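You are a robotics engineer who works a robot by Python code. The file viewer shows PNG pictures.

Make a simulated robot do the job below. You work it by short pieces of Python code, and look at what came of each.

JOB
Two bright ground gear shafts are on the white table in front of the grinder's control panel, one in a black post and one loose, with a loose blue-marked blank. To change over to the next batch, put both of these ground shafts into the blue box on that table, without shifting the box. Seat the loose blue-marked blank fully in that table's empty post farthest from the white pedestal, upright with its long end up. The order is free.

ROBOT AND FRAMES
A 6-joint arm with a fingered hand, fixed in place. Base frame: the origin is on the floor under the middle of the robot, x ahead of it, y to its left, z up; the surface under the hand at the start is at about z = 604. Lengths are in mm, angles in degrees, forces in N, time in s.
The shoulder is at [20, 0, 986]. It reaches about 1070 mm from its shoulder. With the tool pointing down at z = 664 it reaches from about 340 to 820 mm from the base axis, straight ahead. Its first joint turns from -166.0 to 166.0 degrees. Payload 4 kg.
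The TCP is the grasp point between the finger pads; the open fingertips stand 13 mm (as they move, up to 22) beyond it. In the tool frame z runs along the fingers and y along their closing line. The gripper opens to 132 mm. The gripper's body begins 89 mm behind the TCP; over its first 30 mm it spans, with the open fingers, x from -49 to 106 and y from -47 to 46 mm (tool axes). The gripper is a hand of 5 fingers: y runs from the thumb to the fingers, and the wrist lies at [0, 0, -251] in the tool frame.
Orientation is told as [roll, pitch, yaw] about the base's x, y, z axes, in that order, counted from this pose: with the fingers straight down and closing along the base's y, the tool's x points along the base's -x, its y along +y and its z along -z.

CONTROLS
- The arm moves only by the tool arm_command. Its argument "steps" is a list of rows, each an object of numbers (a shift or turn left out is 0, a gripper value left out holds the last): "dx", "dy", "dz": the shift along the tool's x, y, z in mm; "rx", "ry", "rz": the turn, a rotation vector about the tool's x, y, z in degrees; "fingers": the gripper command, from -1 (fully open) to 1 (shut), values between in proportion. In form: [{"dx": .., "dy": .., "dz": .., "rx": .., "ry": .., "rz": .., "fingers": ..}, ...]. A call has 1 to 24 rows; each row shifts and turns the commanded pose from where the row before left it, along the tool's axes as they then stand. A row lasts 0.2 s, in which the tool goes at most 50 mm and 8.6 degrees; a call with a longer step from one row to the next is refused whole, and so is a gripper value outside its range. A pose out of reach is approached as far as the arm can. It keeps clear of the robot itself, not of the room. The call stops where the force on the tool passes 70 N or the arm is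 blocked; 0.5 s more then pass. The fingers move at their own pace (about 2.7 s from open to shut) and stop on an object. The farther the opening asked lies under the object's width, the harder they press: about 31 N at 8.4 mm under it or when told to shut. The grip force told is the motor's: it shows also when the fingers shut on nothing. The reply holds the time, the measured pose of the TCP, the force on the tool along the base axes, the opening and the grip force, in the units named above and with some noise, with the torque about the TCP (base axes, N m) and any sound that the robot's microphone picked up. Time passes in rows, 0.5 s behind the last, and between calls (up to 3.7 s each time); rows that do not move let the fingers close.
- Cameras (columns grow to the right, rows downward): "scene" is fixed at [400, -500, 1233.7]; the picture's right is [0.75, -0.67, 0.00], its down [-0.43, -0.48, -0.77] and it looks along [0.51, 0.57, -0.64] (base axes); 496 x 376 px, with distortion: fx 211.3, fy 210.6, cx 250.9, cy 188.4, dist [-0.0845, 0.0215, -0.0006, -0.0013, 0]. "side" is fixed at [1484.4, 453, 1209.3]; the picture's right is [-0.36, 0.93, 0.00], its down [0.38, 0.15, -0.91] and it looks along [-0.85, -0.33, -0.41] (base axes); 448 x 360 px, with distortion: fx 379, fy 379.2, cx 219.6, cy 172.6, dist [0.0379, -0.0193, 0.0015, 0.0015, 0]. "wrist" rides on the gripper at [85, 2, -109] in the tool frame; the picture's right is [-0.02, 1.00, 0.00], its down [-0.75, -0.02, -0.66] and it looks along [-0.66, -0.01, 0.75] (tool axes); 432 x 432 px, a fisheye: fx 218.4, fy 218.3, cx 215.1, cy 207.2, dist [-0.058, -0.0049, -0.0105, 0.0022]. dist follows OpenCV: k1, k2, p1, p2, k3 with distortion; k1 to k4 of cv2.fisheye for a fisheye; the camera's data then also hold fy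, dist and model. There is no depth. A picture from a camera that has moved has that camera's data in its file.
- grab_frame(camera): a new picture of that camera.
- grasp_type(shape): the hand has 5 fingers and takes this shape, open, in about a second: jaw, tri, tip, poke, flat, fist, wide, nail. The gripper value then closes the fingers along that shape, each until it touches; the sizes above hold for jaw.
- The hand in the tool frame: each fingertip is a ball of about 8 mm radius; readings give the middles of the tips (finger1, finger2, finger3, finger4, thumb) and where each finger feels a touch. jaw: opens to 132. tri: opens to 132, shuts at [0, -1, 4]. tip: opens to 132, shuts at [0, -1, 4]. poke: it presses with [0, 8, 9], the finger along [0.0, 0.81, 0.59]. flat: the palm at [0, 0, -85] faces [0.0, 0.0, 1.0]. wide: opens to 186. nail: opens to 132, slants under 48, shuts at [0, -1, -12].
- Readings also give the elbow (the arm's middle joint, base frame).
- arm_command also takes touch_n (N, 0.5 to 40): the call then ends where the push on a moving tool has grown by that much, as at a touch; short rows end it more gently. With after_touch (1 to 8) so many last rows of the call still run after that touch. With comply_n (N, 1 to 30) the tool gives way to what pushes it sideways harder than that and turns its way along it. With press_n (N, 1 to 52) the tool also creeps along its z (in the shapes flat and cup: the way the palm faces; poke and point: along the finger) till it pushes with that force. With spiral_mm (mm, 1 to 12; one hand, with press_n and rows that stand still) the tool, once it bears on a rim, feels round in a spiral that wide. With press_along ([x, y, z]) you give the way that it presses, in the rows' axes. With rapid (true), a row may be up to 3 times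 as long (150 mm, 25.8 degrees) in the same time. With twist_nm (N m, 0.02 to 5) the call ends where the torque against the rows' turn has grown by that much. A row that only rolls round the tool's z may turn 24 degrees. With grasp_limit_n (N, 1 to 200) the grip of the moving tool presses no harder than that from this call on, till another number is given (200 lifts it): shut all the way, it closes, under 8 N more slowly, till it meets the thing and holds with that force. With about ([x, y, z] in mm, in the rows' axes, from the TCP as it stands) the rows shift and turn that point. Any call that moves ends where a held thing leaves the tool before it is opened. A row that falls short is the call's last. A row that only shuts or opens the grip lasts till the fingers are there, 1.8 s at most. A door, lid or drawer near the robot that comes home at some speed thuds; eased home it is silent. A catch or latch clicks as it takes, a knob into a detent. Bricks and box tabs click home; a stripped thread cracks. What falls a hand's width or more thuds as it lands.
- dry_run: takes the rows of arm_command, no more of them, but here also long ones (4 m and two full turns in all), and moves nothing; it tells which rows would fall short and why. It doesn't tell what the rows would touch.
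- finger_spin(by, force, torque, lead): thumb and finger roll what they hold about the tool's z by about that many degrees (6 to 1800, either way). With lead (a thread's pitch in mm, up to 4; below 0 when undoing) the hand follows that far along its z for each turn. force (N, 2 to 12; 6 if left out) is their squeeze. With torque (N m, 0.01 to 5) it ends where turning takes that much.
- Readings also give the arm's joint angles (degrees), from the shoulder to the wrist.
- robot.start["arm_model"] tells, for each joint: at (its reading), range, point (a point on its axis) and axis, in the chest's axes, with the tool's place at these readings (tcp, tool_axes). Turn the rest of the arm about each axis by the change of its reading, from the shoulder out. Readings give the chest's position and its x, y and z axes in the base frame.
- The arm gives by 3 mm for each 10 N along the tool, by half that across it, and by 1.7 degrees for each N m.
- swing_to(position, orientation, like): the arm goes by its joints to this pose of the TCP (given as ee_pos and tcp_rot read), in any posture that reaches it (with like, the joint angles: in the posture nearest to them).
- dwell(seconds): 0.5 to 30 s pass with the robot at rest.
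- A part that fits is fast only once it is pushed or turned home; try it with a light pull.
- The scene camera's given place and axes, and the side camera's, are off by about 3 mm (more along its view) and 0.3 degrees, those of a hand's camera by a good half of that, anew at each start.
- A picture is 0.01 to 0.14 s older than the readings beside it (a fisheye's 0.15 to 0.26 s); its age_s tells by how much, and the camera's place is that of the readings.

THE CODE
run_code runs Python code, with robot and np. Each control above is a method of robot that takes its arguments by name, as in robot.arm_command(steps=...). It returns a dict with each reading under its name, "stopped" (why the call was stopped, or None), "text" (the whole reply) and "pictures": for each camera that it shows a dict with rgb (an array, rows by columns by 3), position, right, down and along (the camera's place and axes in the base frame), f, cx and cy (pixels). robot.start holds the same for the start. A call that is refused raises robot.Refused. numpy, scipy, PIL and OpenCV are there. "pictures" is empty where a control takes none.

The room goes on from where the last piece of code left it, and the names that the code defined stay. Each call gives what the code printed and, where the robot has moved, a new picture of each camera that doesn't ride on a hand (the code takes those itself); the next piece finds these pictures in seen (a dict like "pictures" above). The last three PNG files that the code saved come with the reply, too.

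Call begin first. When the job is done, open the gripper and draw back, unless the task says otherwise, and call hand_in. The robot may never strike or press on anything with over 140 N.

Request:
begin()

```text
The code runs in /workdir/runs/start0.
time: 0.0
ee_pos: [540.2, -39.0, 1030.3]
tcp_rot: [0.0, 0.0, 0.0]
wrist_force: [-0.9, -0.3, 0.4]
moment: [0.01, -0.03, 0.0]
width: 131.9
grasp_force: 0.0
shape: jaw
fingertips: [[34.8, 73.8, 4.9], [11.7, 73.8, 5.2], [-12.1, 74.7, 5.0], [-35.2, 74.1, 5.1], [0.4, -76.4, 2.3]]
joint angles: [4.3, 18.6, 0.0, 97.7, 0.0, 63.7, -94.4]
elbow: [201.4, -15.9, 1405.1]
chest position: [1.0, -0.2, 985.0]
chest axes: [[1.0, 0.0, 0.0], [0.0, 1.0, 0.0], [0.0, 0.0, 1.0]]
at 0 s; pictures: scene, side
```

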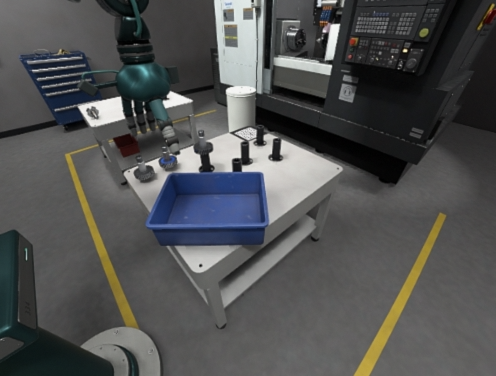

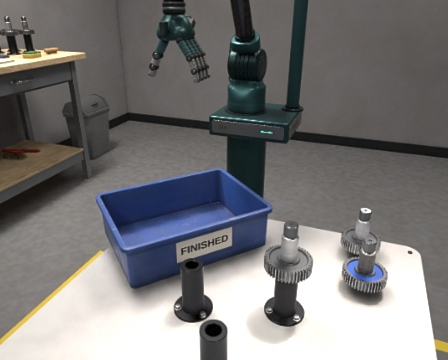

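```python
import cv2, json
from PIL import Image
print({k:(v if k!='pictures' else None) for k,v in robot.start.items()})
def save(name,rgb,s=2):
    Image.fromarray(cv2.resize(np.asarray(rgb),None,fx=s,fy=s,interpolation=cv2.INTER_CUBIC)).save(name)
for c in ['scene','side','wrist']:
    r=robot.grab_frame(camera=c)
    p=r['pictures'][c]
    print(c,{k:v for k,v in p.items() if k!='rgb'})
    save(c+'.png',p['rgb'],3 if c!='wrist' else 2.5)
```

```text
{'stopped': None, 'text': 'time: 0.0\nee_pos: [540.2, -39.0, 1030.3]\ntcp_rot: [0.0, 0.0, 0.0]\nwrist_force: [-0.9, -0.3, 0.4]\nmoment: [0.01, -0.03, 0.0]\nwidth: 131.9\ngrasp_force: 0.0\nshape: jaw\nfingertips: [[34.8, 73.8, 4.9], [11.7, 73.8, 5.2], [-12.1, 74.7, 5.0], [-35.2, 74.1, 5.1], [0.4, -76.4, 2.3]]\njoint angles: [4.3, 18.6, 0.0, 97.7, 0.0, 63.7, -94.4]\nelbow: [201.4, -15.9, 1405.1]\nchest position: [1.0, -0.2, 985.0]\nchest axes: [[1.0, 0.0, 0.0], [0.0, 1.0, 0.0], [0.0, 0.0, 1.0]]', 'time': 0.0, 'ee_pos': [540.2, -39.0, 1030.3], 'tcp_rot': [0.0, 0.0, 0.0], 'wrist_force': [-0.9, -0.3, 0.4], 'moment': [0.01, -0.03, 0.0], 'width': 131.9, 'grasp_force': 0.0, 'shape': 'jaw', 'fingertips': [[34.8, 73.8, 4.9], [11.7, 73.8, 5.2], [-12.1, 74.7, 5.0], [-35.2, 74.1, 5.1], [0.4, -76.4, 2.3]], 'joint angles': [4.3, 18.6, 0.0, 97.7, 0.0, 63.7, -94.4], 'elbow': [201.4, -15.9, 1405.1], 'chest position': [1.0, -0.2, 985.0], 'chest axes': [[1.0, 0.0, 0.0], [0.0, 1.0, 0.0], [0.0, 0.0, 1.0]], 'pictures': None, 'arm_model': {'at': [4.35, 18.6, 0.0, 97.66, 0.0, 63.74, -94.35], 'range': [[-164.0, 164.0], [-84.0, 118.0], [0.0, 0.0], [2.0, 147.0], [-84.0, 84.0], [-115.0, 115.0], [-172.0, 172.0]], 'point': [[20.0, 0.0, -176.1], [20.0, 0.0, 0.0], [63.4, -3.3, 129.3], [202.7, -13.9, 418.1], [464.8, -33.8, 333.4], [540.0, -39.5, 296.2],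 [540.0, -39.5, 226.2]], 'axis': [[0.0, 0.0, -1.0], [0.0758, 0.9971, 0.0], [0.0, 0.0, 0.0], [0.0758, 0.9971, 0.0], [-0.4412, 0.0336, -0.8968], [0.0758, 0.9971, 0.0], [0.0, 0.0, -1.0]], 'slides': [False, False, False, False, False, False, False], 'tcp': [540.0, -39.5, 44.9], 'tool_axes': [[-1.0, -0.0001, 0.0], [-0.0001, 1.0, 0.0], [0.0, 0.0, -1.0]]}}
scene {'position': array([ 400. , -500. , 1233.7]), 'right': array([ 0.7451, -0.667 ,  0.    ]), 'down': array([-0.4254, -0.4751, -0.7703]), 'along': array([ 0.5138,  0.5739, -0.6377]), 'f': 211.3, 'cx': 250.9, 'cy': 188.4, 'fy': 210.6, 'dist': array([-0.0845,  0.0215, -0.0006, -0.0013,  0.    ]), 'model': 'radial', 'age_s': 0.047}
side {'position': array([1484.4,  453. , 1209.3]), 'right': array([-0.3626,  0.9319,  0.    ]), 'down': array([ 0.3827,  0.1489, -0.9118]), 'along': array([-0.8497, -0.3306, -0.4106]), 'f': 379.0, 'cx': 219.6, 'cy': 172.6, 'fy': 379.2, 'dist': array([ 0.0379, -0.0193,  0.0015,  0.0015,  0.    ]), 'model': 'radial', 'age_s': 0.017}
wrist {'position': array([ 454.8,  -38.3, 1140.3]), 'right': array([ 0.0215,  0.9998, -0.0013]), 'down': array([ 0.753 , -0.0154,  0.6579]), 'along': array([ 0.6576, -0.015 , -0.7532]), 'f': 218.4, 'cx': 215.1, 'cy': 207.2, 'fy': 218.3, 'dist': array([-0.058 , -0.0049, -0.0105,  0.0022]), 'model': 'fisheye', 'age_s': 0.19}
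at 0 s; pictures: scene.png, side.png, wrist.png
```

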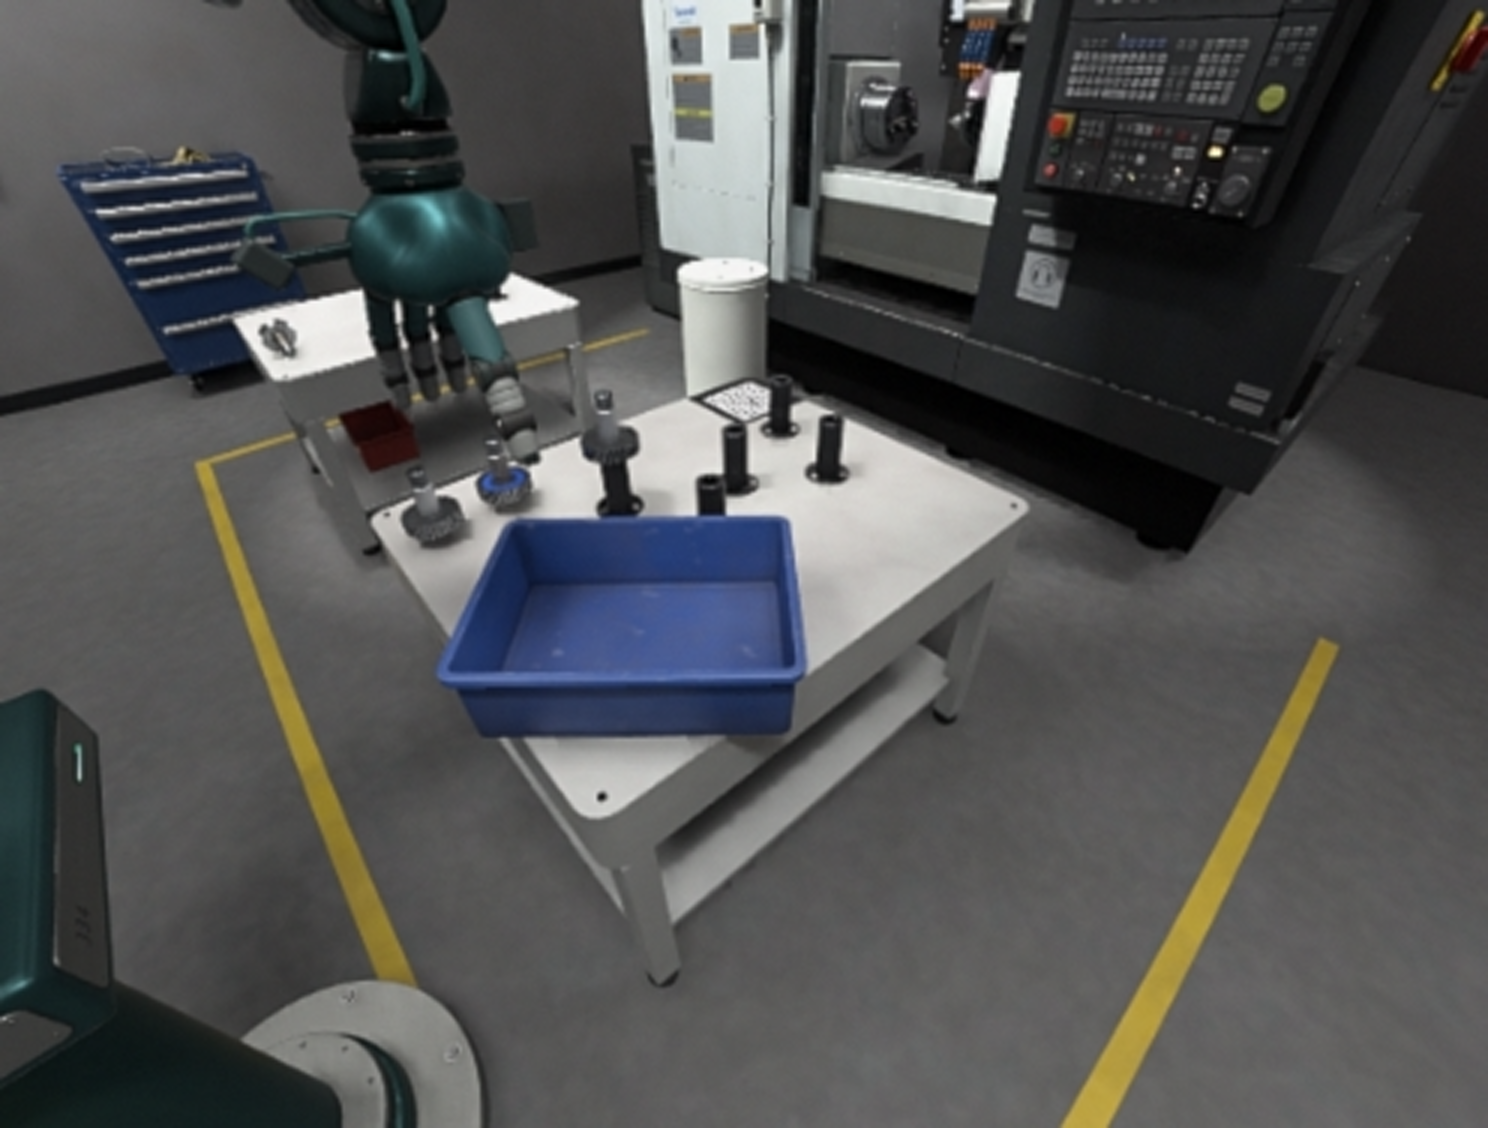

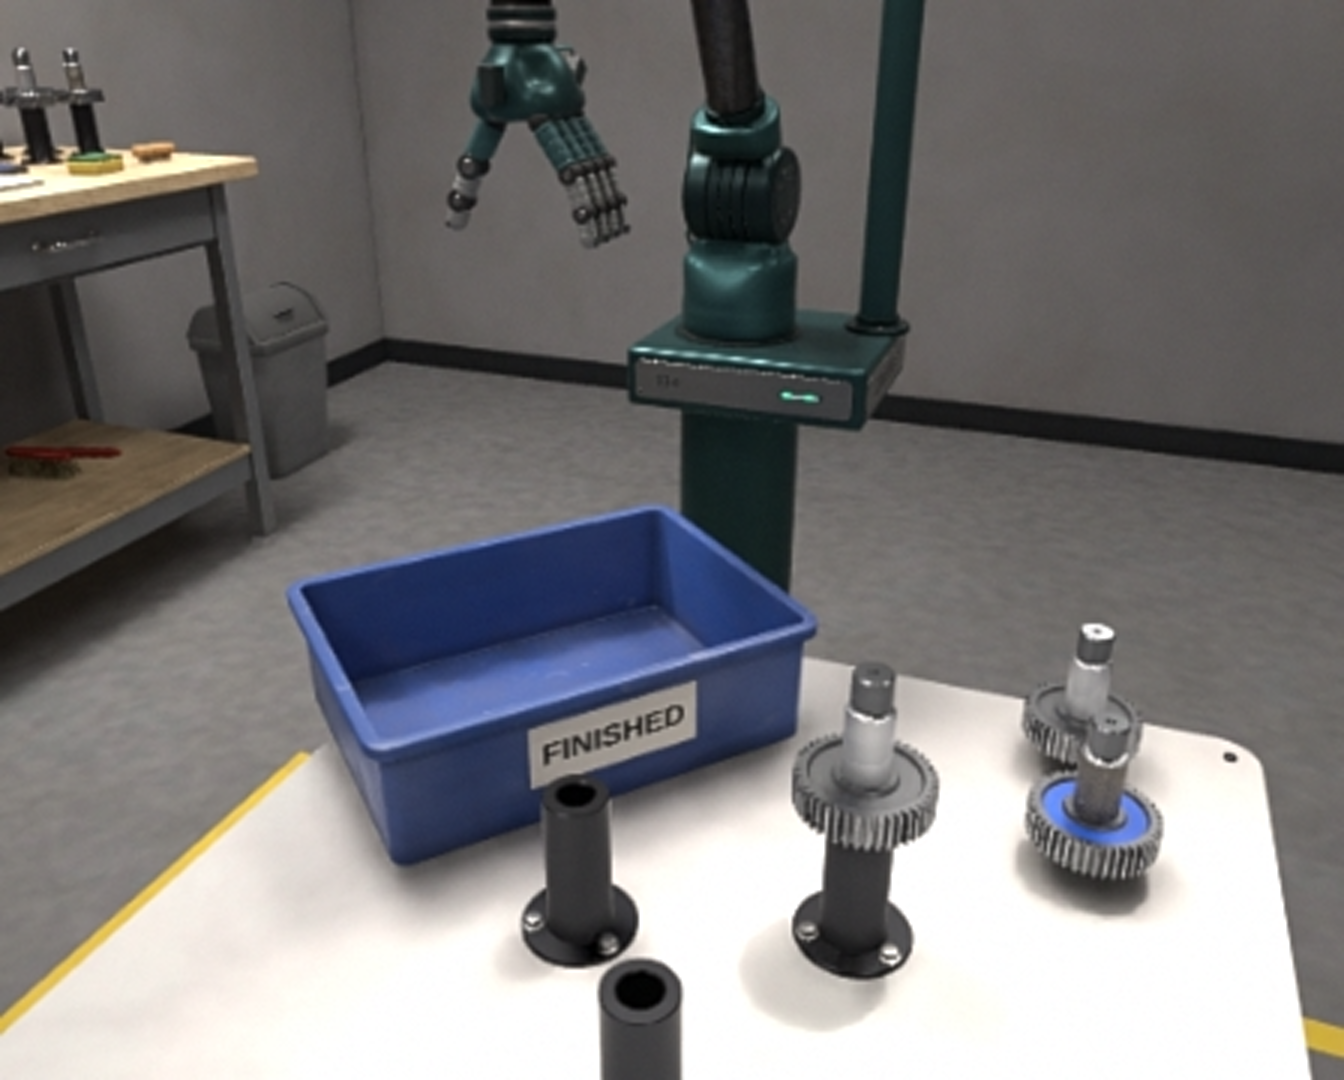

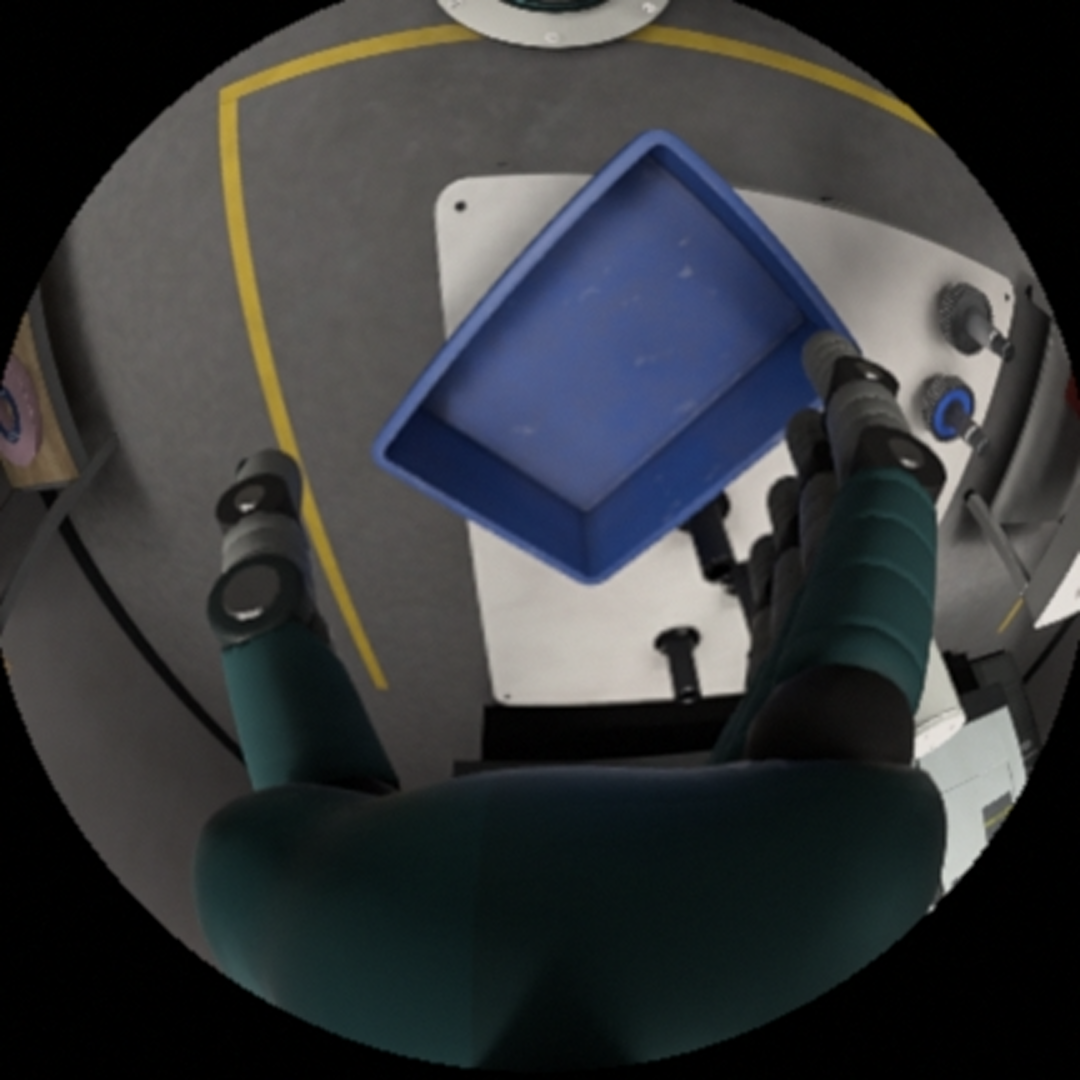

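```python
from scipy.spatial.transform import Rotation as Rot
def camR(p): return np.array([p['right'],p['down'],p['along']],float)
def Kof(p): return np.array([[p['f'],0,p['cx']],[0,p.get('fy',p['f']),p['cy']],[0,0,1.]])
def ray(p,u,v):
    pt=np.array([[[u,v]]],float)
    if p['model']=='fisheye':
        x=(u-p['cx'])/p['f']; y=(v-p['cy'])/p['fy']; td=np.hypot(x,y); k=p['dist']; t=td
        for i in range(30):
            f=t*(1+k[0]*t**2+k[1]*t**4+k[2]*t**6+k[3]*t**8)-td
            df=1+3*k[0]*t**2+5*k[1]*t**4+7*k[2]*t**6+9*k[3]*t**8
            t-=f/df
        d=np.array([np.sin(t)*x/max(td,1e-9),np.sin(t)*y/max(td,1e-9),np.cos(t)])
    else:
        n=cv2.undistortPointsIter(pt,Kof(p),np.array(p['dist'],float),None,None,(3,100,1e-9))[0,0]
        d=np.array([n[0],n[1],1.])
    d=camR(p).T@d
    return np.array(p['position'],float),d/np.linalg.norm(d)
def proj(p,X):
    X=np.atleast_2d(np.array(X,float)); c=(X-p['position'])@camR(p).T
    if p['model']=='fisheye':
        r=np.hypot(c[:,0],c[:,1]); t=np.arctan2(r,c[:,2]); k=p['dist']
        td=t*(1+k[0]*t**2+k[1]*t**4+k[2]*t**6+k[3]*t**8)
        return np.stack([p['cx']+p['f']*td*c[:,0]/np.maximum(r,1e-9),p['cy']+p['fy']*td*c[:,1]/np.maximum(r,1e-9)],1)
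    return cv2.projectPoints(c,np.zeros(3),np.zeros(3),Kof(p),np.array(p['dist'],float))[0][:,0]
def onz(p,u,v,z):
    o,d=ray(p,u,v); return o+d*(z-o[2])/d[2]
def tri(rays):
    A=np.zeros((3,3));b=np.zeros(3)
    for o,d in rays:
        M=np.eye(3)-np.outer(d,d);A+=M;b+=M@o
    X=np.linalg.solve(A,b)
    return X,[round(float(np.linalg.norm(np.cross(X-o,d))),1) for o,d in rays]
P0={c:robot.grab_frame(camera=c)['pictures'][c] for c in ['scene','side','wrist']}
def s3(u,v,s=3): return ((u+.5)/s-.5,(v+.5)/s-.5)
np.set_printoptions(precision=1,suppress=True)
S,D,W=P0['scene'],P0['side'],P0['wrist']
for n,a,b in [('top shaft in post',(602,394),(874,674)),('loose top',(416,470),(1097,631)),('blank top',(493,441),(1112,723)),('postB top',(711,481),(576,794)),('postC top',(735,429),(640,988)),('hole',(387,514),(1230,757)),('postA base',(620,506),(853,935)),
  ('box c1',(443,680),(660,509)),('box c2',(514,520),(815,625)),('box c3',(788,518),(372,752)),('box c4',(803,675),(291,590))]:
    print(n,tri([ray(S,*s3(*a)),ray(D,*s3(*b))]))
for n,a in [('C',(737,484)),('D',(780,428)),('E',(827,472)),('hole1',(602,797)),('hole2',(1014,507))]:
    print(n,onz(S,*s3(*a),603))
for z in [500,600,700,800]: print('ped',onz(S,*s3(724,270),z))
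def crop(name,p,u0,v0,u1,v1,s=8):
    save(name,np.asarray(p['rgb'])[v0:v1,u0:u1],s)
crop('a.png',S,120,75,300,200,8)
crop('b.png',D,250,195,400,335,8)
```

```text
top shaft in post (array([844.3, 353. , 814.2]), [0.1, 0.1])
loose top (array([569.9, 490.7, 727.6]), [1.0, 1.0])
blank top (array([704.4, 505.3, 724. ]), [2.2, 2.2])
postB top (array([908.7, 166.9, 712.6]), [0.0, 0.0])
postC top (array([1048.5,  272.3,  712.6]), [0.8, 0.8])
hole (array([519. , 617.3, 600.5]), [0.2, 0.2])
postA base (array([847.2, 355.2, 598.3]), [1.2, 1.2])
box c1 (array([441.1,  46.3, 715.7]), [1.2, 1.2])
box c2 (array([630.6, 265.3, 719.3]), [0.1, 0.1])
box c3 (array([923.4,  11.8, 717.3]), [0.3, 0.3])
box c4 (array([ 735.4, -204.7,  715.5]), [0.5, 0.5])
C [1045.   266.9  603. ]
D [1259.2  375.5  603. ]
E [1201.3  185.1  603. ]
hole1 [ 519.5 -117.9  603. ]
hole2 [1366.8 -119.4  603. ]
ped [2250.3 1759.6  500. ]
ped [1998.1 1451.6  600. ]
ped [1745.9 1143.6  700. ]
ped [1493.7  835.7  800. ]
at 0 s; pictures: a.png, b.png
```

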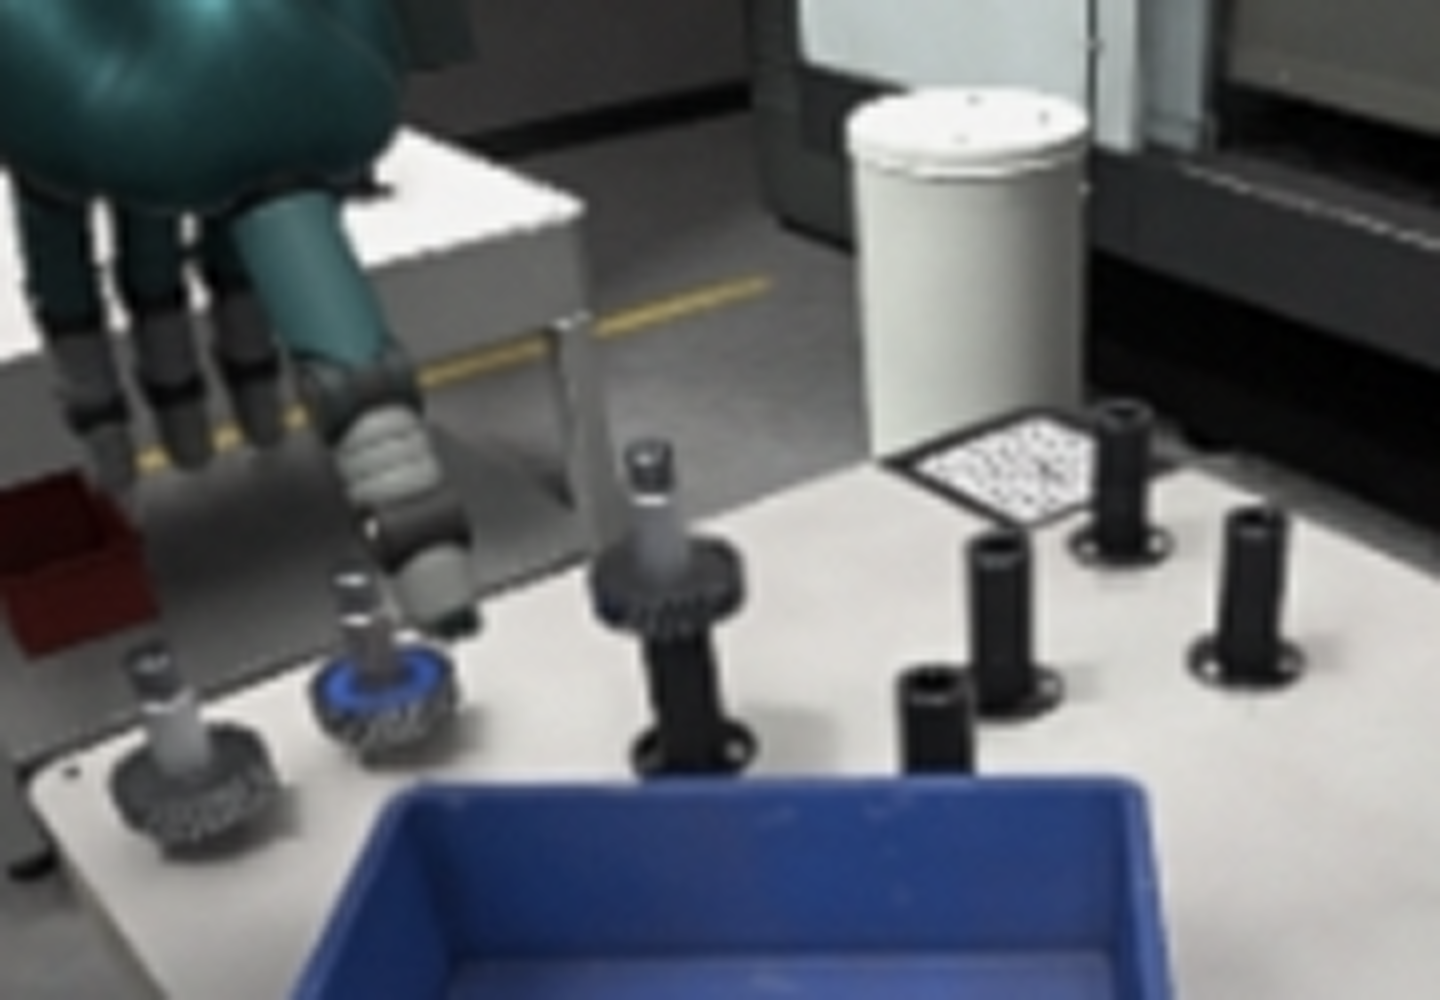

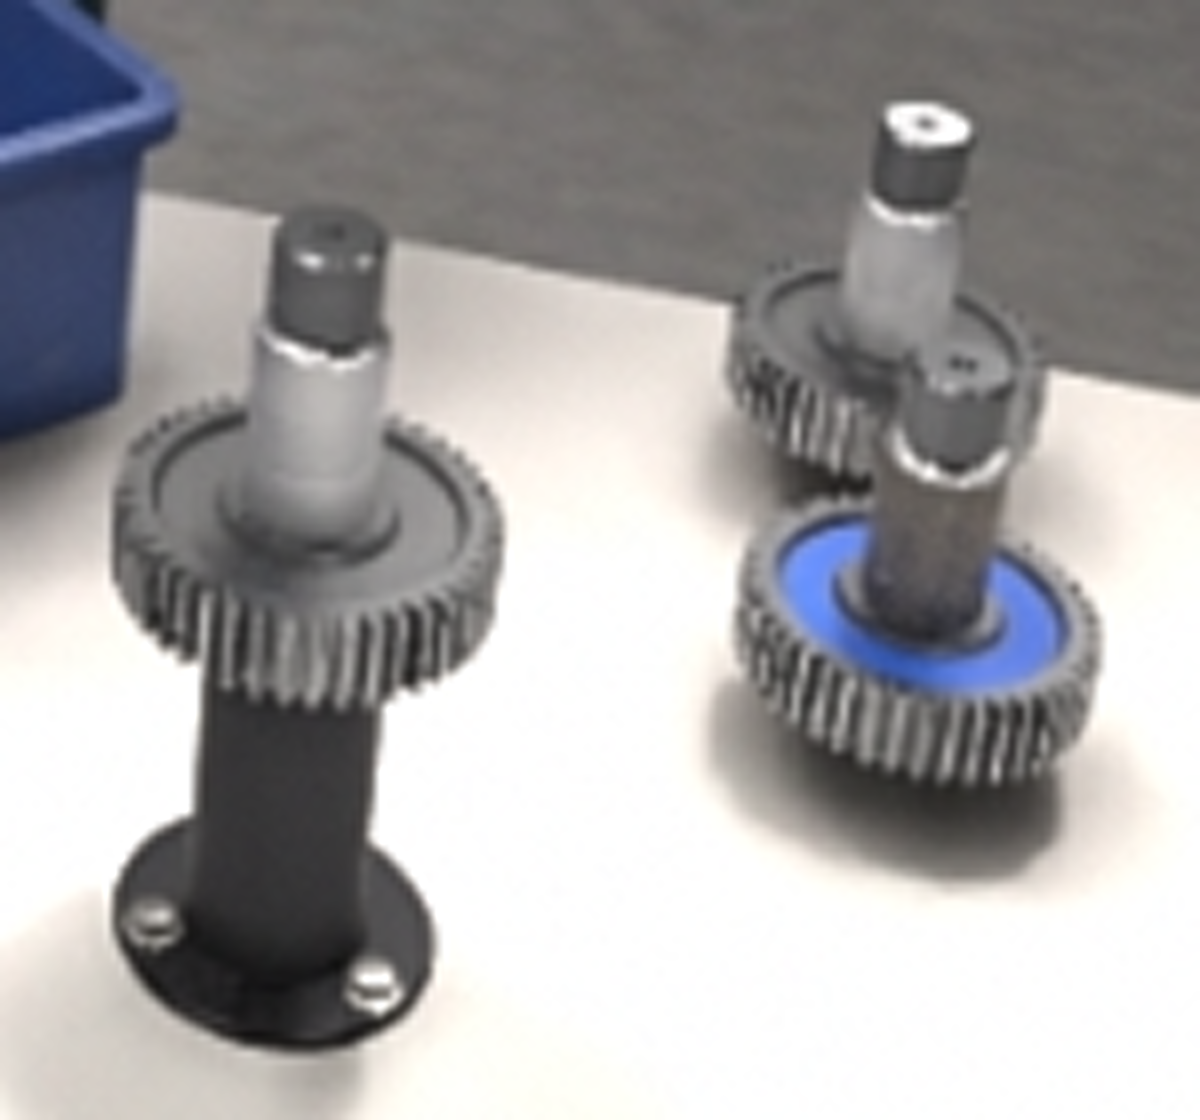

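```python
R0=np.diag([-1.,1,-1])
def Rof(rpy): return Rot.from_euler('xyz',rpy,degrees=True).as_matrix()@R0
def rpyof(R): return Rot.from_matrix(R@R0).as_euler('xyz',degrees=True)
def Rt(th,ph):
    t,f=np.radians([th,ph])
    z=np.array([np.sin(t)*np.cos(f),np.sin(t)*np.sin(f),-np.cos(t)]);x=np.array([np.cos(t)*np.cos(f),np.cos(t)*np.sin(f),np.sin(t)])
    return np.stack([x,np.cross(z,x),z],1)
last=robot.start
def upd(r):
    global last
    if 'ee_pos' in r: last=r
    return r
def pose(): return np.array(last['ee_pos'],float),Rof(last['tcp_rot'])
def rows_to(p0,Ra,p1,Rb,step=40,astep=7):
    p0=np.array(p0,float);p1=np.array(p1,float)
    rv=Rot.from_matrix(Ra.T@Rb).as_rotvec()
    n=int(max(1,np.ceil(np.linalg.norm(p1-p0)/step),np.ceil(np.degrees(np.linalg.norm(rv))/astep)))
    rows=[];R=Ra
    for i in range(n):
        d=R.T@(p1-p0)/n; w=np.degrees(rv)/n
        rows.append(dict(dx=float(d[0]),dy=float(d[1]),dz=float(d[2]),rx=float(w[0]),ry=float(w[1]),rz=float(w[2])))
        R=R@Rot.from_rotvec(rv/n).as_matrix()
    return rows
def brief(r):
    print('t',r.get('time'),'pos',r.get('ee_pos'),'rot',r.get('tcp_rot'),'F',r.get('wrist_force'),'M',r.get('moment'),'w',r.get('width'),'g',r.get('grasp_force'),'stop',r.get('stopped'))
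def run(rows,quiet=False,**kw):
    for i in range(0,len(rows),24):
        r=upd(robot.arm_command(steps=rows[i:i+24],**kw))
        if r['stopped']: break
    if not quiet: brief(r)
    return r
def goto(p,R=None,step=40,astep=7,**kw):
    p0,Ra=pose()
    return run(rows_to(p0,Ra,p,Ra if R is None else R,step,astep),**kw)
def dry(p,R):
    p0,Ra=pose()
    return robot.dry_run(steps=rows_to(p0,Ra,p,R,200,30))['text']
def az(p): return np.degrees(np.arctan2(p[1],p[0]))
for th in [35,45,60]:
  for p in [(570,491,695),(704,505,695),(845,354,785),(909,167,785),(909,167,880),(680,30,700)]:
    print(th,p,dry(p,Rt(th,az(p)-0.01)))
```

```text
35 (570, 491, 695) every row is in reach
fingertips at the last pose, as now bent (base frame): [[642.0, 455.0, 711.0], [628.0, 443.0, 698.0], [613.0, 430.0, 684.0], [599.0, 418.0, 671.0], [522.0, 549.0, 693.0]]
35 (704, 505, 695) every row is in reach
fingertips at the last pose, as now bent (base frame): [[772.0, 463.0, 711.0], [757.0, 452.0, 698.0], [741.0, 440.0, 684.0], [726.0, 429.0, 671.0], [661.0, 567.0, 693.0]]
35 (845, 354, 785) every row is in reach
fingertips at the last pose, as now bent (base frame): [[902.0, 297.0, 801.0], [885.0, 290.0, 788.0], [867.0, 283.0, 774.0], [849.0, 275.0, 761.0], [817.0, 424.0, 783.0]]
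35 (909, 167, 785) every row is in reach
fingertips at the last pose, as now bent (base frame): [[953.0, 100.0, 801.0], [935.0, 96.0, 788.0], [915.0, 93.0, 774.0], [897.0, 89.0, 761.0], [897.0, 242.0, 783.0]]
35 (909, 167, 880) every row is in reach
fingertips at the last pose, as now bent (base frame): [[953.0, 100.0, 896.0], [935.0, 96.0, 883.0], [915.0, 93.0, 869.0], [897.0, 89.0, 856.0], [897.0, 242.0, 878.0]]
35 (680, 30, 700) every row is in reach
fingertips at the last pose, as now bent (base frame): [[715.0, -43.0, 716.0], [696.0, -44.0, 703.0], [676.0, -45.0, 689.0], [657.0, -45.0, 676.0], [678.0, 106.0, 698.0]]
45 (570, 491, 695) every row is in reach
fingertips at the last pose, as now bent (base frame): [[640.0, 453.0, 716.0], [627.0, 442.0, 700.0], [614.0, 431.0, 683.0], [602.0, 421.0, 667.0], [522.0, 549.0, 693.0]]
45 (704, 505, 695) every row is in reach
fingertips at the last pose, as now bent (base frame): [[770.0, 461.0, 716.0], [757.0, 451.0, 700.0], [743.0, 441.0, 683.0], [730.0, 432.0, 667.0], [661.0, 567.0, 693.0]]
45 (845, 354, 785) every row is in reach
fingertips at the last pose, as now bent (base frame): [[899.0, 296.0, 806.0], [884.0, 290.0, 790.0], [869.0, 283.0, 773.0], [854.0, 277.0, 757.0], [817.0, 424.0, 783.0]]
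45 (909, 167, 785) every row is in reach
fingertips at the last pose, as now bent (base frame): [[950.0, 99.0, 806.0], [934.0, 96.0, 790.0], [917.0, 93.0, 773.0], [901.0, 90.0, 757.0], [897.0, 242.0, 783.0]]
45 (909, 167, 880) every row is in reach
fingertips at the last pose, as now bent (base frame): [[950.0, 99.0, 901.0], [934.0, 96.0, 885.0], [917.0, 93.0, 868.0], [901.0, 90.0, 852.0], [897.0, 242.0, 878.0]]
45 (680, 30, 700) every row is in reach
fingertips at the last pose, as now bent (base frame): [[711.0, -43.0, 721.0], [695.0, -44.0, 705.0], [678.0, -45.0, 688.0], [662.0, -45.0, 672.0], [679.0, 105.0, 698.0]]
60 (570, 491, 695) every row is in reach
fingertips at the last pose, as now bent (base frame): [[635.0, 449.0, 723.0], [626.0, 441.0, 703.0], [617.0, 433.0, 682.0], [608.0, 426.0, 662.0], [522.0, 550.0, 694.0]]
60 (704, 505, 695) every row is in reach
fingertips at the last pose, as now bent (base frame): [[765.0, 457.0, 723.0], [755.0, 450.0, 703.0], [745.0, 443.0, 682.0], [736.0, 437.0, 662.0], [661.0, 568.0, 694.0]]
60 (845, 354, 785) every row is in reach
fingertips at the last pose, as now bent (base frame): [[893.0, 294.0, 813.0], [883.0, 289.0, 793.0], [872.0, 285.0, 772.0], [861.0, 280.0, 752.0], [818.0, 425.0, 784.0]]
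60 (909, 167, 785) every row is in reach
fingertips at the last pose, as now bent (base frame): [[944.0, 98.0, 813.0], [932.0, 96.0, 793.0], [920.0, 93.0, 772.0], [909.0, 91.0, 752.0], [898.0, 242.0, 784.0]]
60 (909, 167, 880) every row is in reach
fingertips at the last pose, as now bent (base frame): [[944.0, 98.0, 908.0], [932.0, 96.0, 888.0], [921.0, 93.0, 867.0], [909.0, 91.0, 847.0], [898.0, 242.0, 879.0]]
60 (680, 30, 700) every row is in reach
fingertips at the last pose, as now bent (base frame): [[705.0, -43.0, 728.0], [693.0, -44.0, 708.0], [681.0, -44.0, 687.0], [670.0, -45.0, 667.0], [679.0, 106.0, 699.0]]
at 0 s; pictures: scene, side
```

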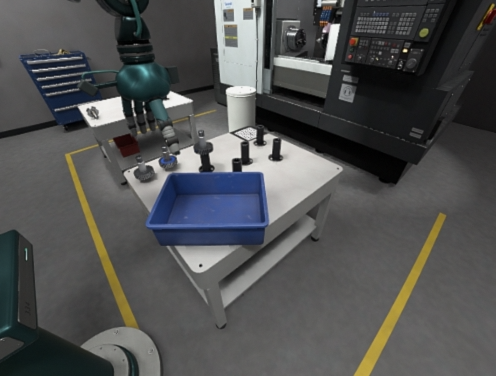

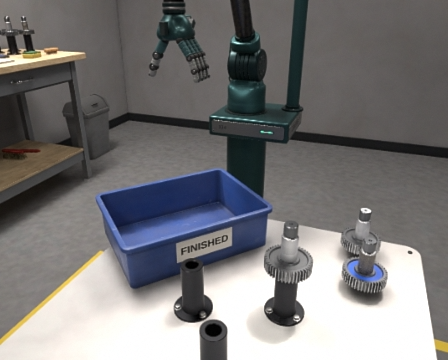

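```python
r=run([dict(rz=18)]*10); print(r['joint angles'])
r=goto([860,158,950],Rt(45,10.4)); print(r['joint angles'])
def wr(name='w.png',s=2.5):
    robot.dwell(seconds=0.5)
    r=upd(robot.grab_frame(camera='wrist')); p=r['pictures']['wrist']
    if name: save(name,p['rgb'],s)
    return p
W1=wr(); brief(last); print(W1['position'],W1['along'])
```

```text
t 2.5 pos [538.3, -39.6, 1030.2] rot [0.0, 0.2, 180.0] F [0.2, -0.5, -0.3] M [0.01, 0.01, 0.02] w 131.9 g 0.0 stop None
[4.3, 18.4, 0.0, 97.9, 0.3, 63.5, 85.4]
t 5.0 pos [860.8, 159.4, 949.4] rot [0.1, 44.9, -169.7] F [-0.3, -0.1, -0.3] M [0.01, 0.02, 0.0] w 131.9 g 0.1 stop None
[-10.8, 45.2, 0.0, 75.8, 0.2, 13.9, 90.2]
t 5.0 pos [860.8, 159.4, 949.4] rot [0.1, 44.9, -169.7] F [-0.3, -0.1, -0.3] M [0.01, 0.02, 0.0] w 131.9 g 0.1 stop None
[ 842.9  153.3 1087. ] [ 0.1  0.  -1. ]
at 6 s; pictures: scene, side, w.png
```

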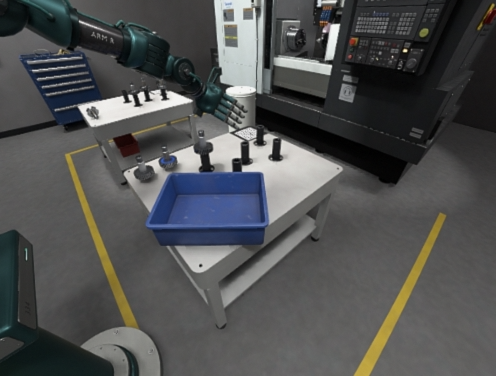

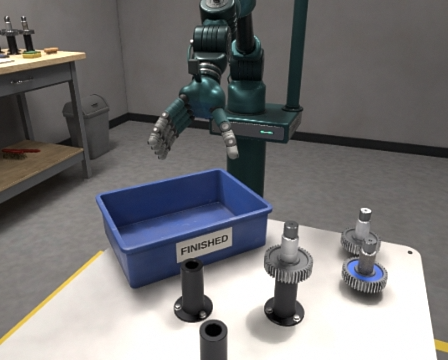

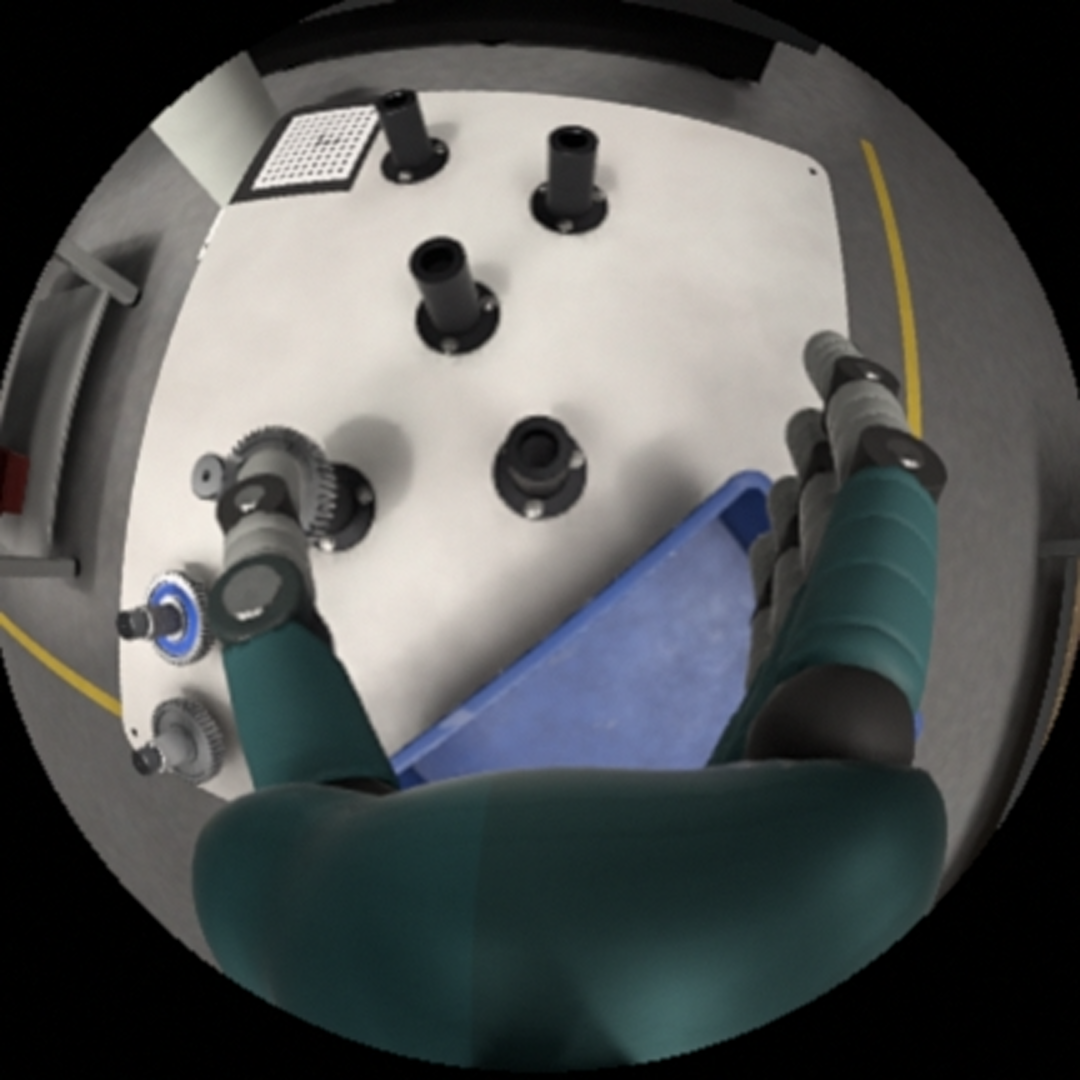

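```python
goto([909,167,790],Rt(45,10.4))
W2=wr(None); brief(last); print(W2['position'])
crop('a.png',W2,155,160,275,280,8)
print(onz(W1,*s3(539,448,2.5),712))
ims=[]
for sh in ['jaw','tri']:
    upd(robot.grasp_type(shape=sh))
    r=run([dict(fingers=0.45)]+[{}]*4); print(r['fingertips'])
    w=wr(None); d=robot.grab_frame(camera='side')['pictures']['side']
    ims.append(np.vstack([cv2.resize(w['rgb'],(700,700),interpolation=cv2.INTER_CUBIC),cv2.resize(d['rgb'][140:280,130:270],(700,700),interpolation=cv2.INTER_CUBIC)]))
    r=run([dict(fingers=-1)]+[{}]*4); print(r['fingertips'])
save('b.png',np.hstack(ims),1)
```

```text
t 6.9 pos [909.0, 165.1, 789.5] rot [0.0, 45.0, -169.5] F [-0.4, -0.5, -0.5] M [-0.01, 0.02, 0.03] w 131.9 g 0.1 stop None
t 6.9 pos [909.0, 165.1, 789.5] rot [0.0, 45.0, -169.5] F [-0.4, -0.5, -0.5] M [-0.01, 0.02, 0.03] w 131.9 g 0.1 stop None
[892.1 159.4 928.2]
[916.4 171.1 712. ]
t 11.9 pos [908.6, 164.9, 789.6] rot [0.0, 45.0, -169.5] F [0.3, 0.5, 0.0] M [0.03, 0.03, 0.02] w 36.5 g 0.1 stop None
[[35.4, 26.5, 5.1], [12.0, 26.4, 6.1], [-11.6, 25.5, 5.1], [-34.4, 26.5, 4.8], [0.3, -27.8, 3.3]]
t 15.2 pos [908.6, 164.9, 789.6] rot [0.0, 45.0, -169.5] F [0.1, 0.9, 1.1] M [0.01, -0.01, -0.04] w 132.0 g 0.1 stop None
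[[34.7, 74.0, 5.1], [11.3, 74.7, 5.0], [-11.7, 73.2, 5.0], [-35.2, 72.9, 4.7], [0.6, -76.7, 3.3]]
t 19.7 pos [908.6, 164.9, 789.6] rot [0.0, 45.0, -169.5] F [-0.1, -0.1, -0.1] M [-0.01, -0.02, 0.0] w 37.3 g 0.0 stop None
[[35.4, 98.4, -7.9], [12.0, 26.2, 4.8], [-11.5, 26.1, 5.0], [-35.1, 98.4, -9.1], [-0.7, -29.0, 2.9]]
t 23.1 pos [908.6, 164.9, 789.6] rot [0.0, 45.0, -169.5] F [0.0, 0.3, -0.6] M [0.0, -0.01, -0.04] w 131.3 g 0.0 stop None
[[35.5, 102.0, -11.8], [12.1, 74.4, 4.8], [-11.7, 74.1, 4.6], [-34.7, 98.7, -9.4], [0.5, -76.1, 2.4]]
at 23 s; pictures: scene, side, a.png, b.png
```

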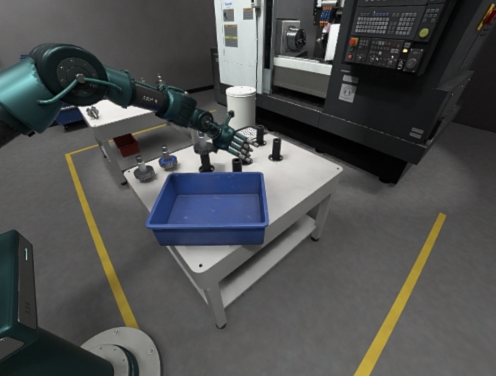

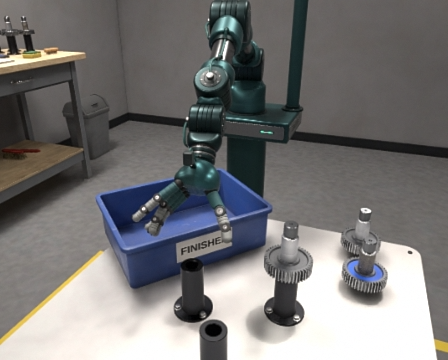

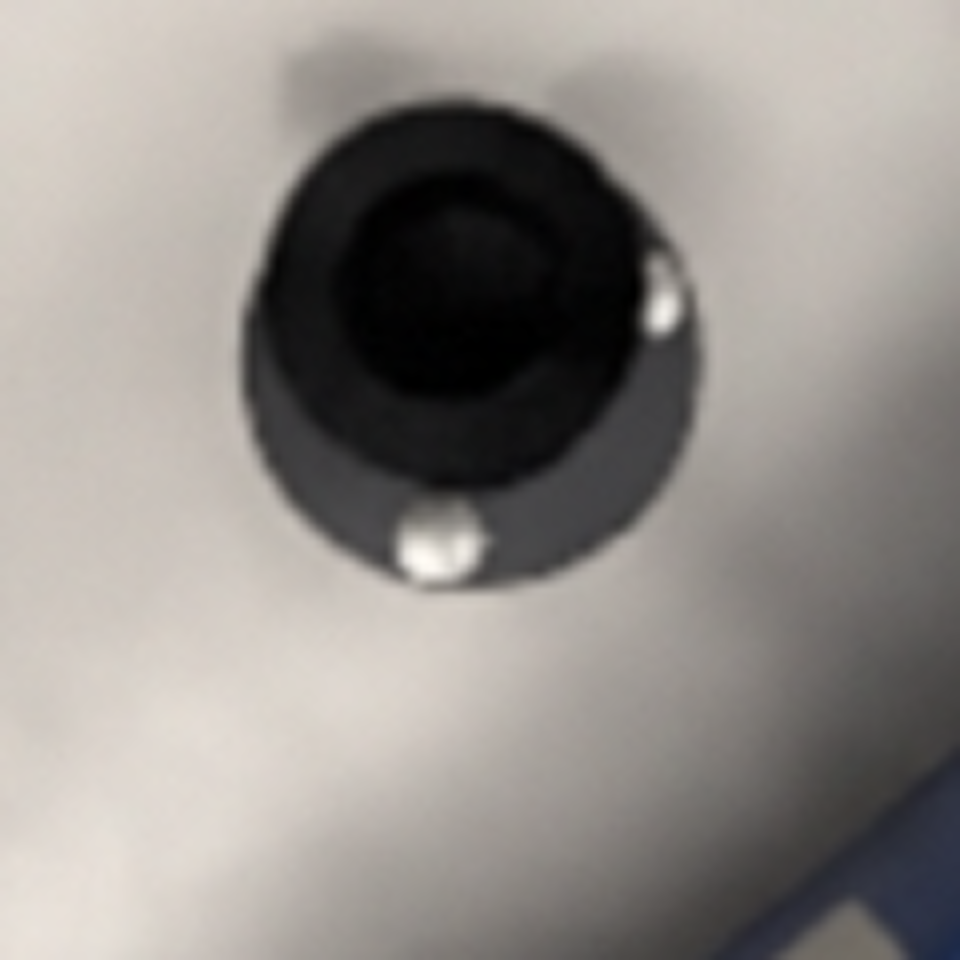

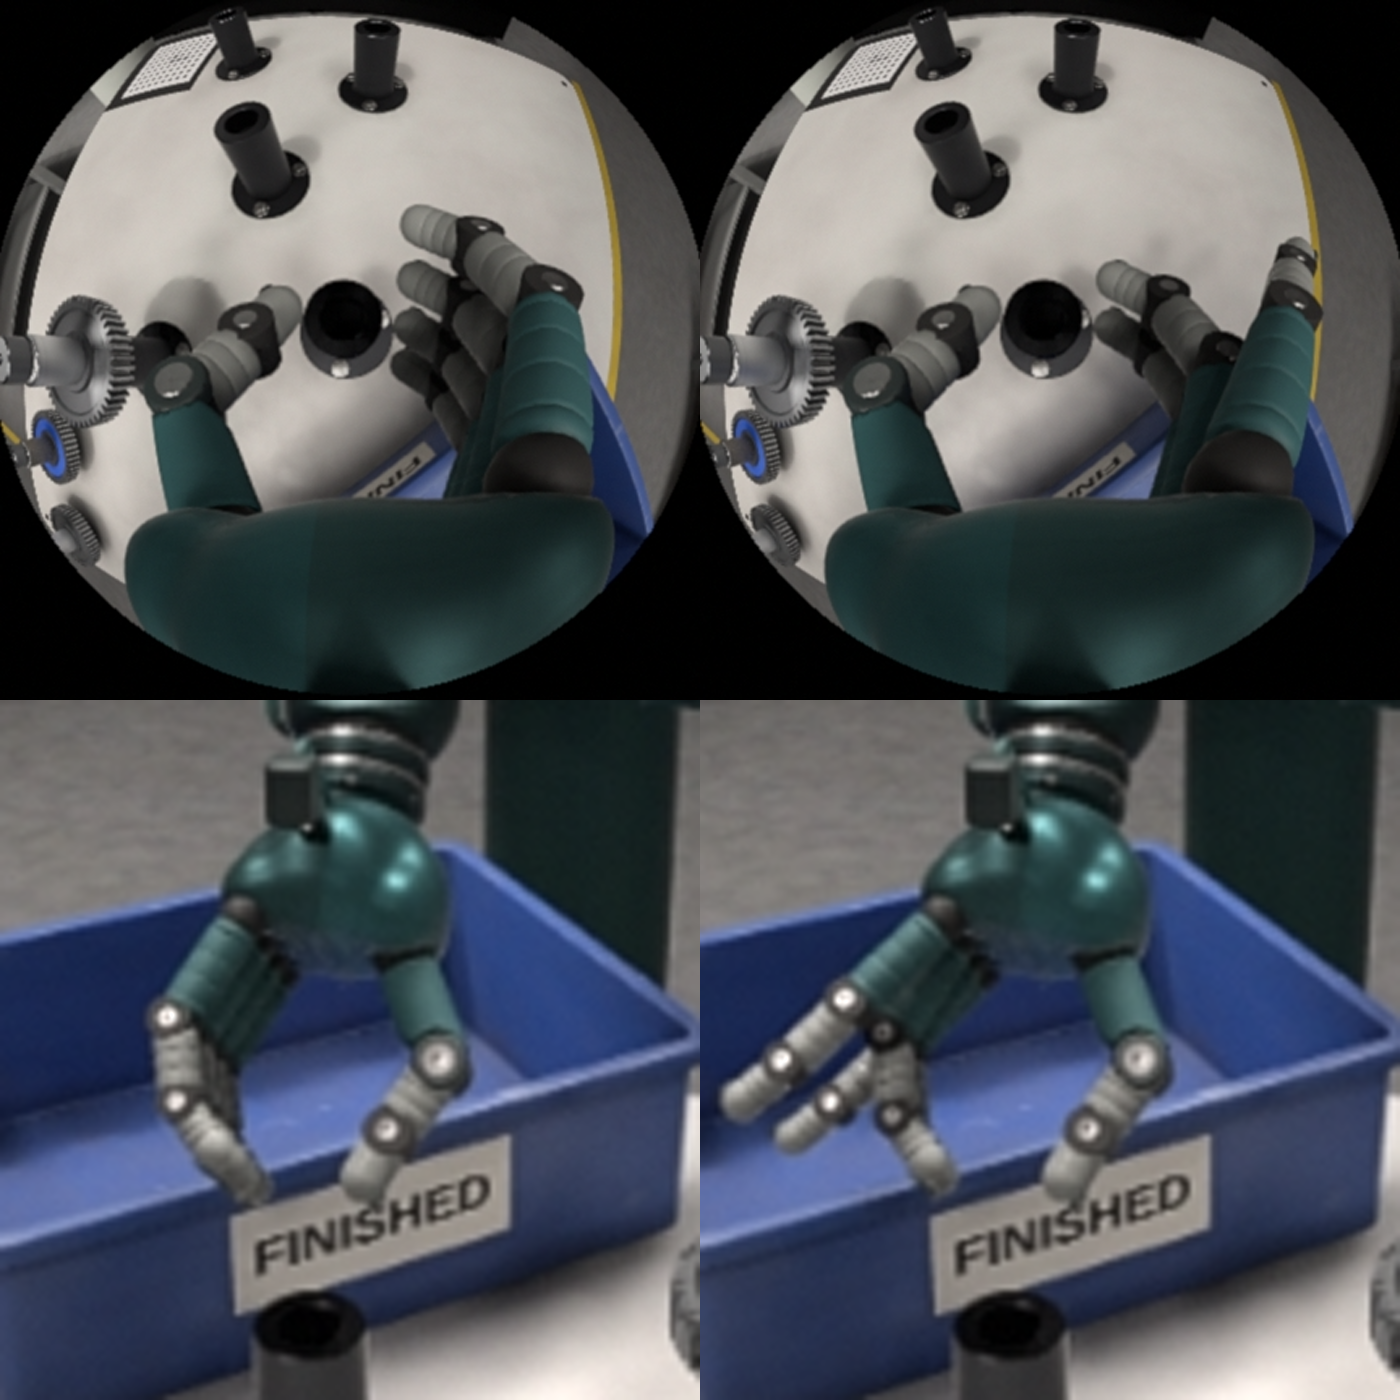

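```python
def cpt(u,v,u0,v0,s): return (u0+(u+.5)/s-.5, v0+(v+.5)/s-.5)
print('B top',onz(W2,*cpt(453,290,155,160,8),712), 'base',onz(W2,*cpt(473,360,155,160,8),605))
goto([880,162,900])
upd(robot.grasp_type(shape='jaw'))
goto([720,400,920],Rt(35,29))
W3=wr('w3.png')
goto([570,491,800],Rt(35,40.7))
W4=wr('w4.png'); print(last['joint angles'])
```

```text
B top [916.2 170.6 712. ] base [915.9 170.2 605. ]
t 24.2 pos [880.1, 161.9, 899.1] rot [0.0, 45.0, -169.5] F [0.6, -0.1, 0.6] M [0.0, -0.01, 0.07] w 131.3 g 0.0 stop None
t 27.4 pos [719.2, 401.0, 923.2] rot [-0.5, 35.2, -151.4] F [0.2, 0.1, -0.4] M [0.02, 0.0, 0.04] w 131.4 g 0.0 stop None
t 29.6 pos [568.7, 490.6, 796.0] rot [0.0, 34.8, -139.3] F [0.5, -0.1, -0.3] M [0.01, 0.0, 0.01] w 131.4 g 0.0 stop None
[-42.1, 46.2, 0.0, 98.8, 0.9, 0.3, 91.2]
at 30 s; pictures: scene, side, w3.png, w4.png
```

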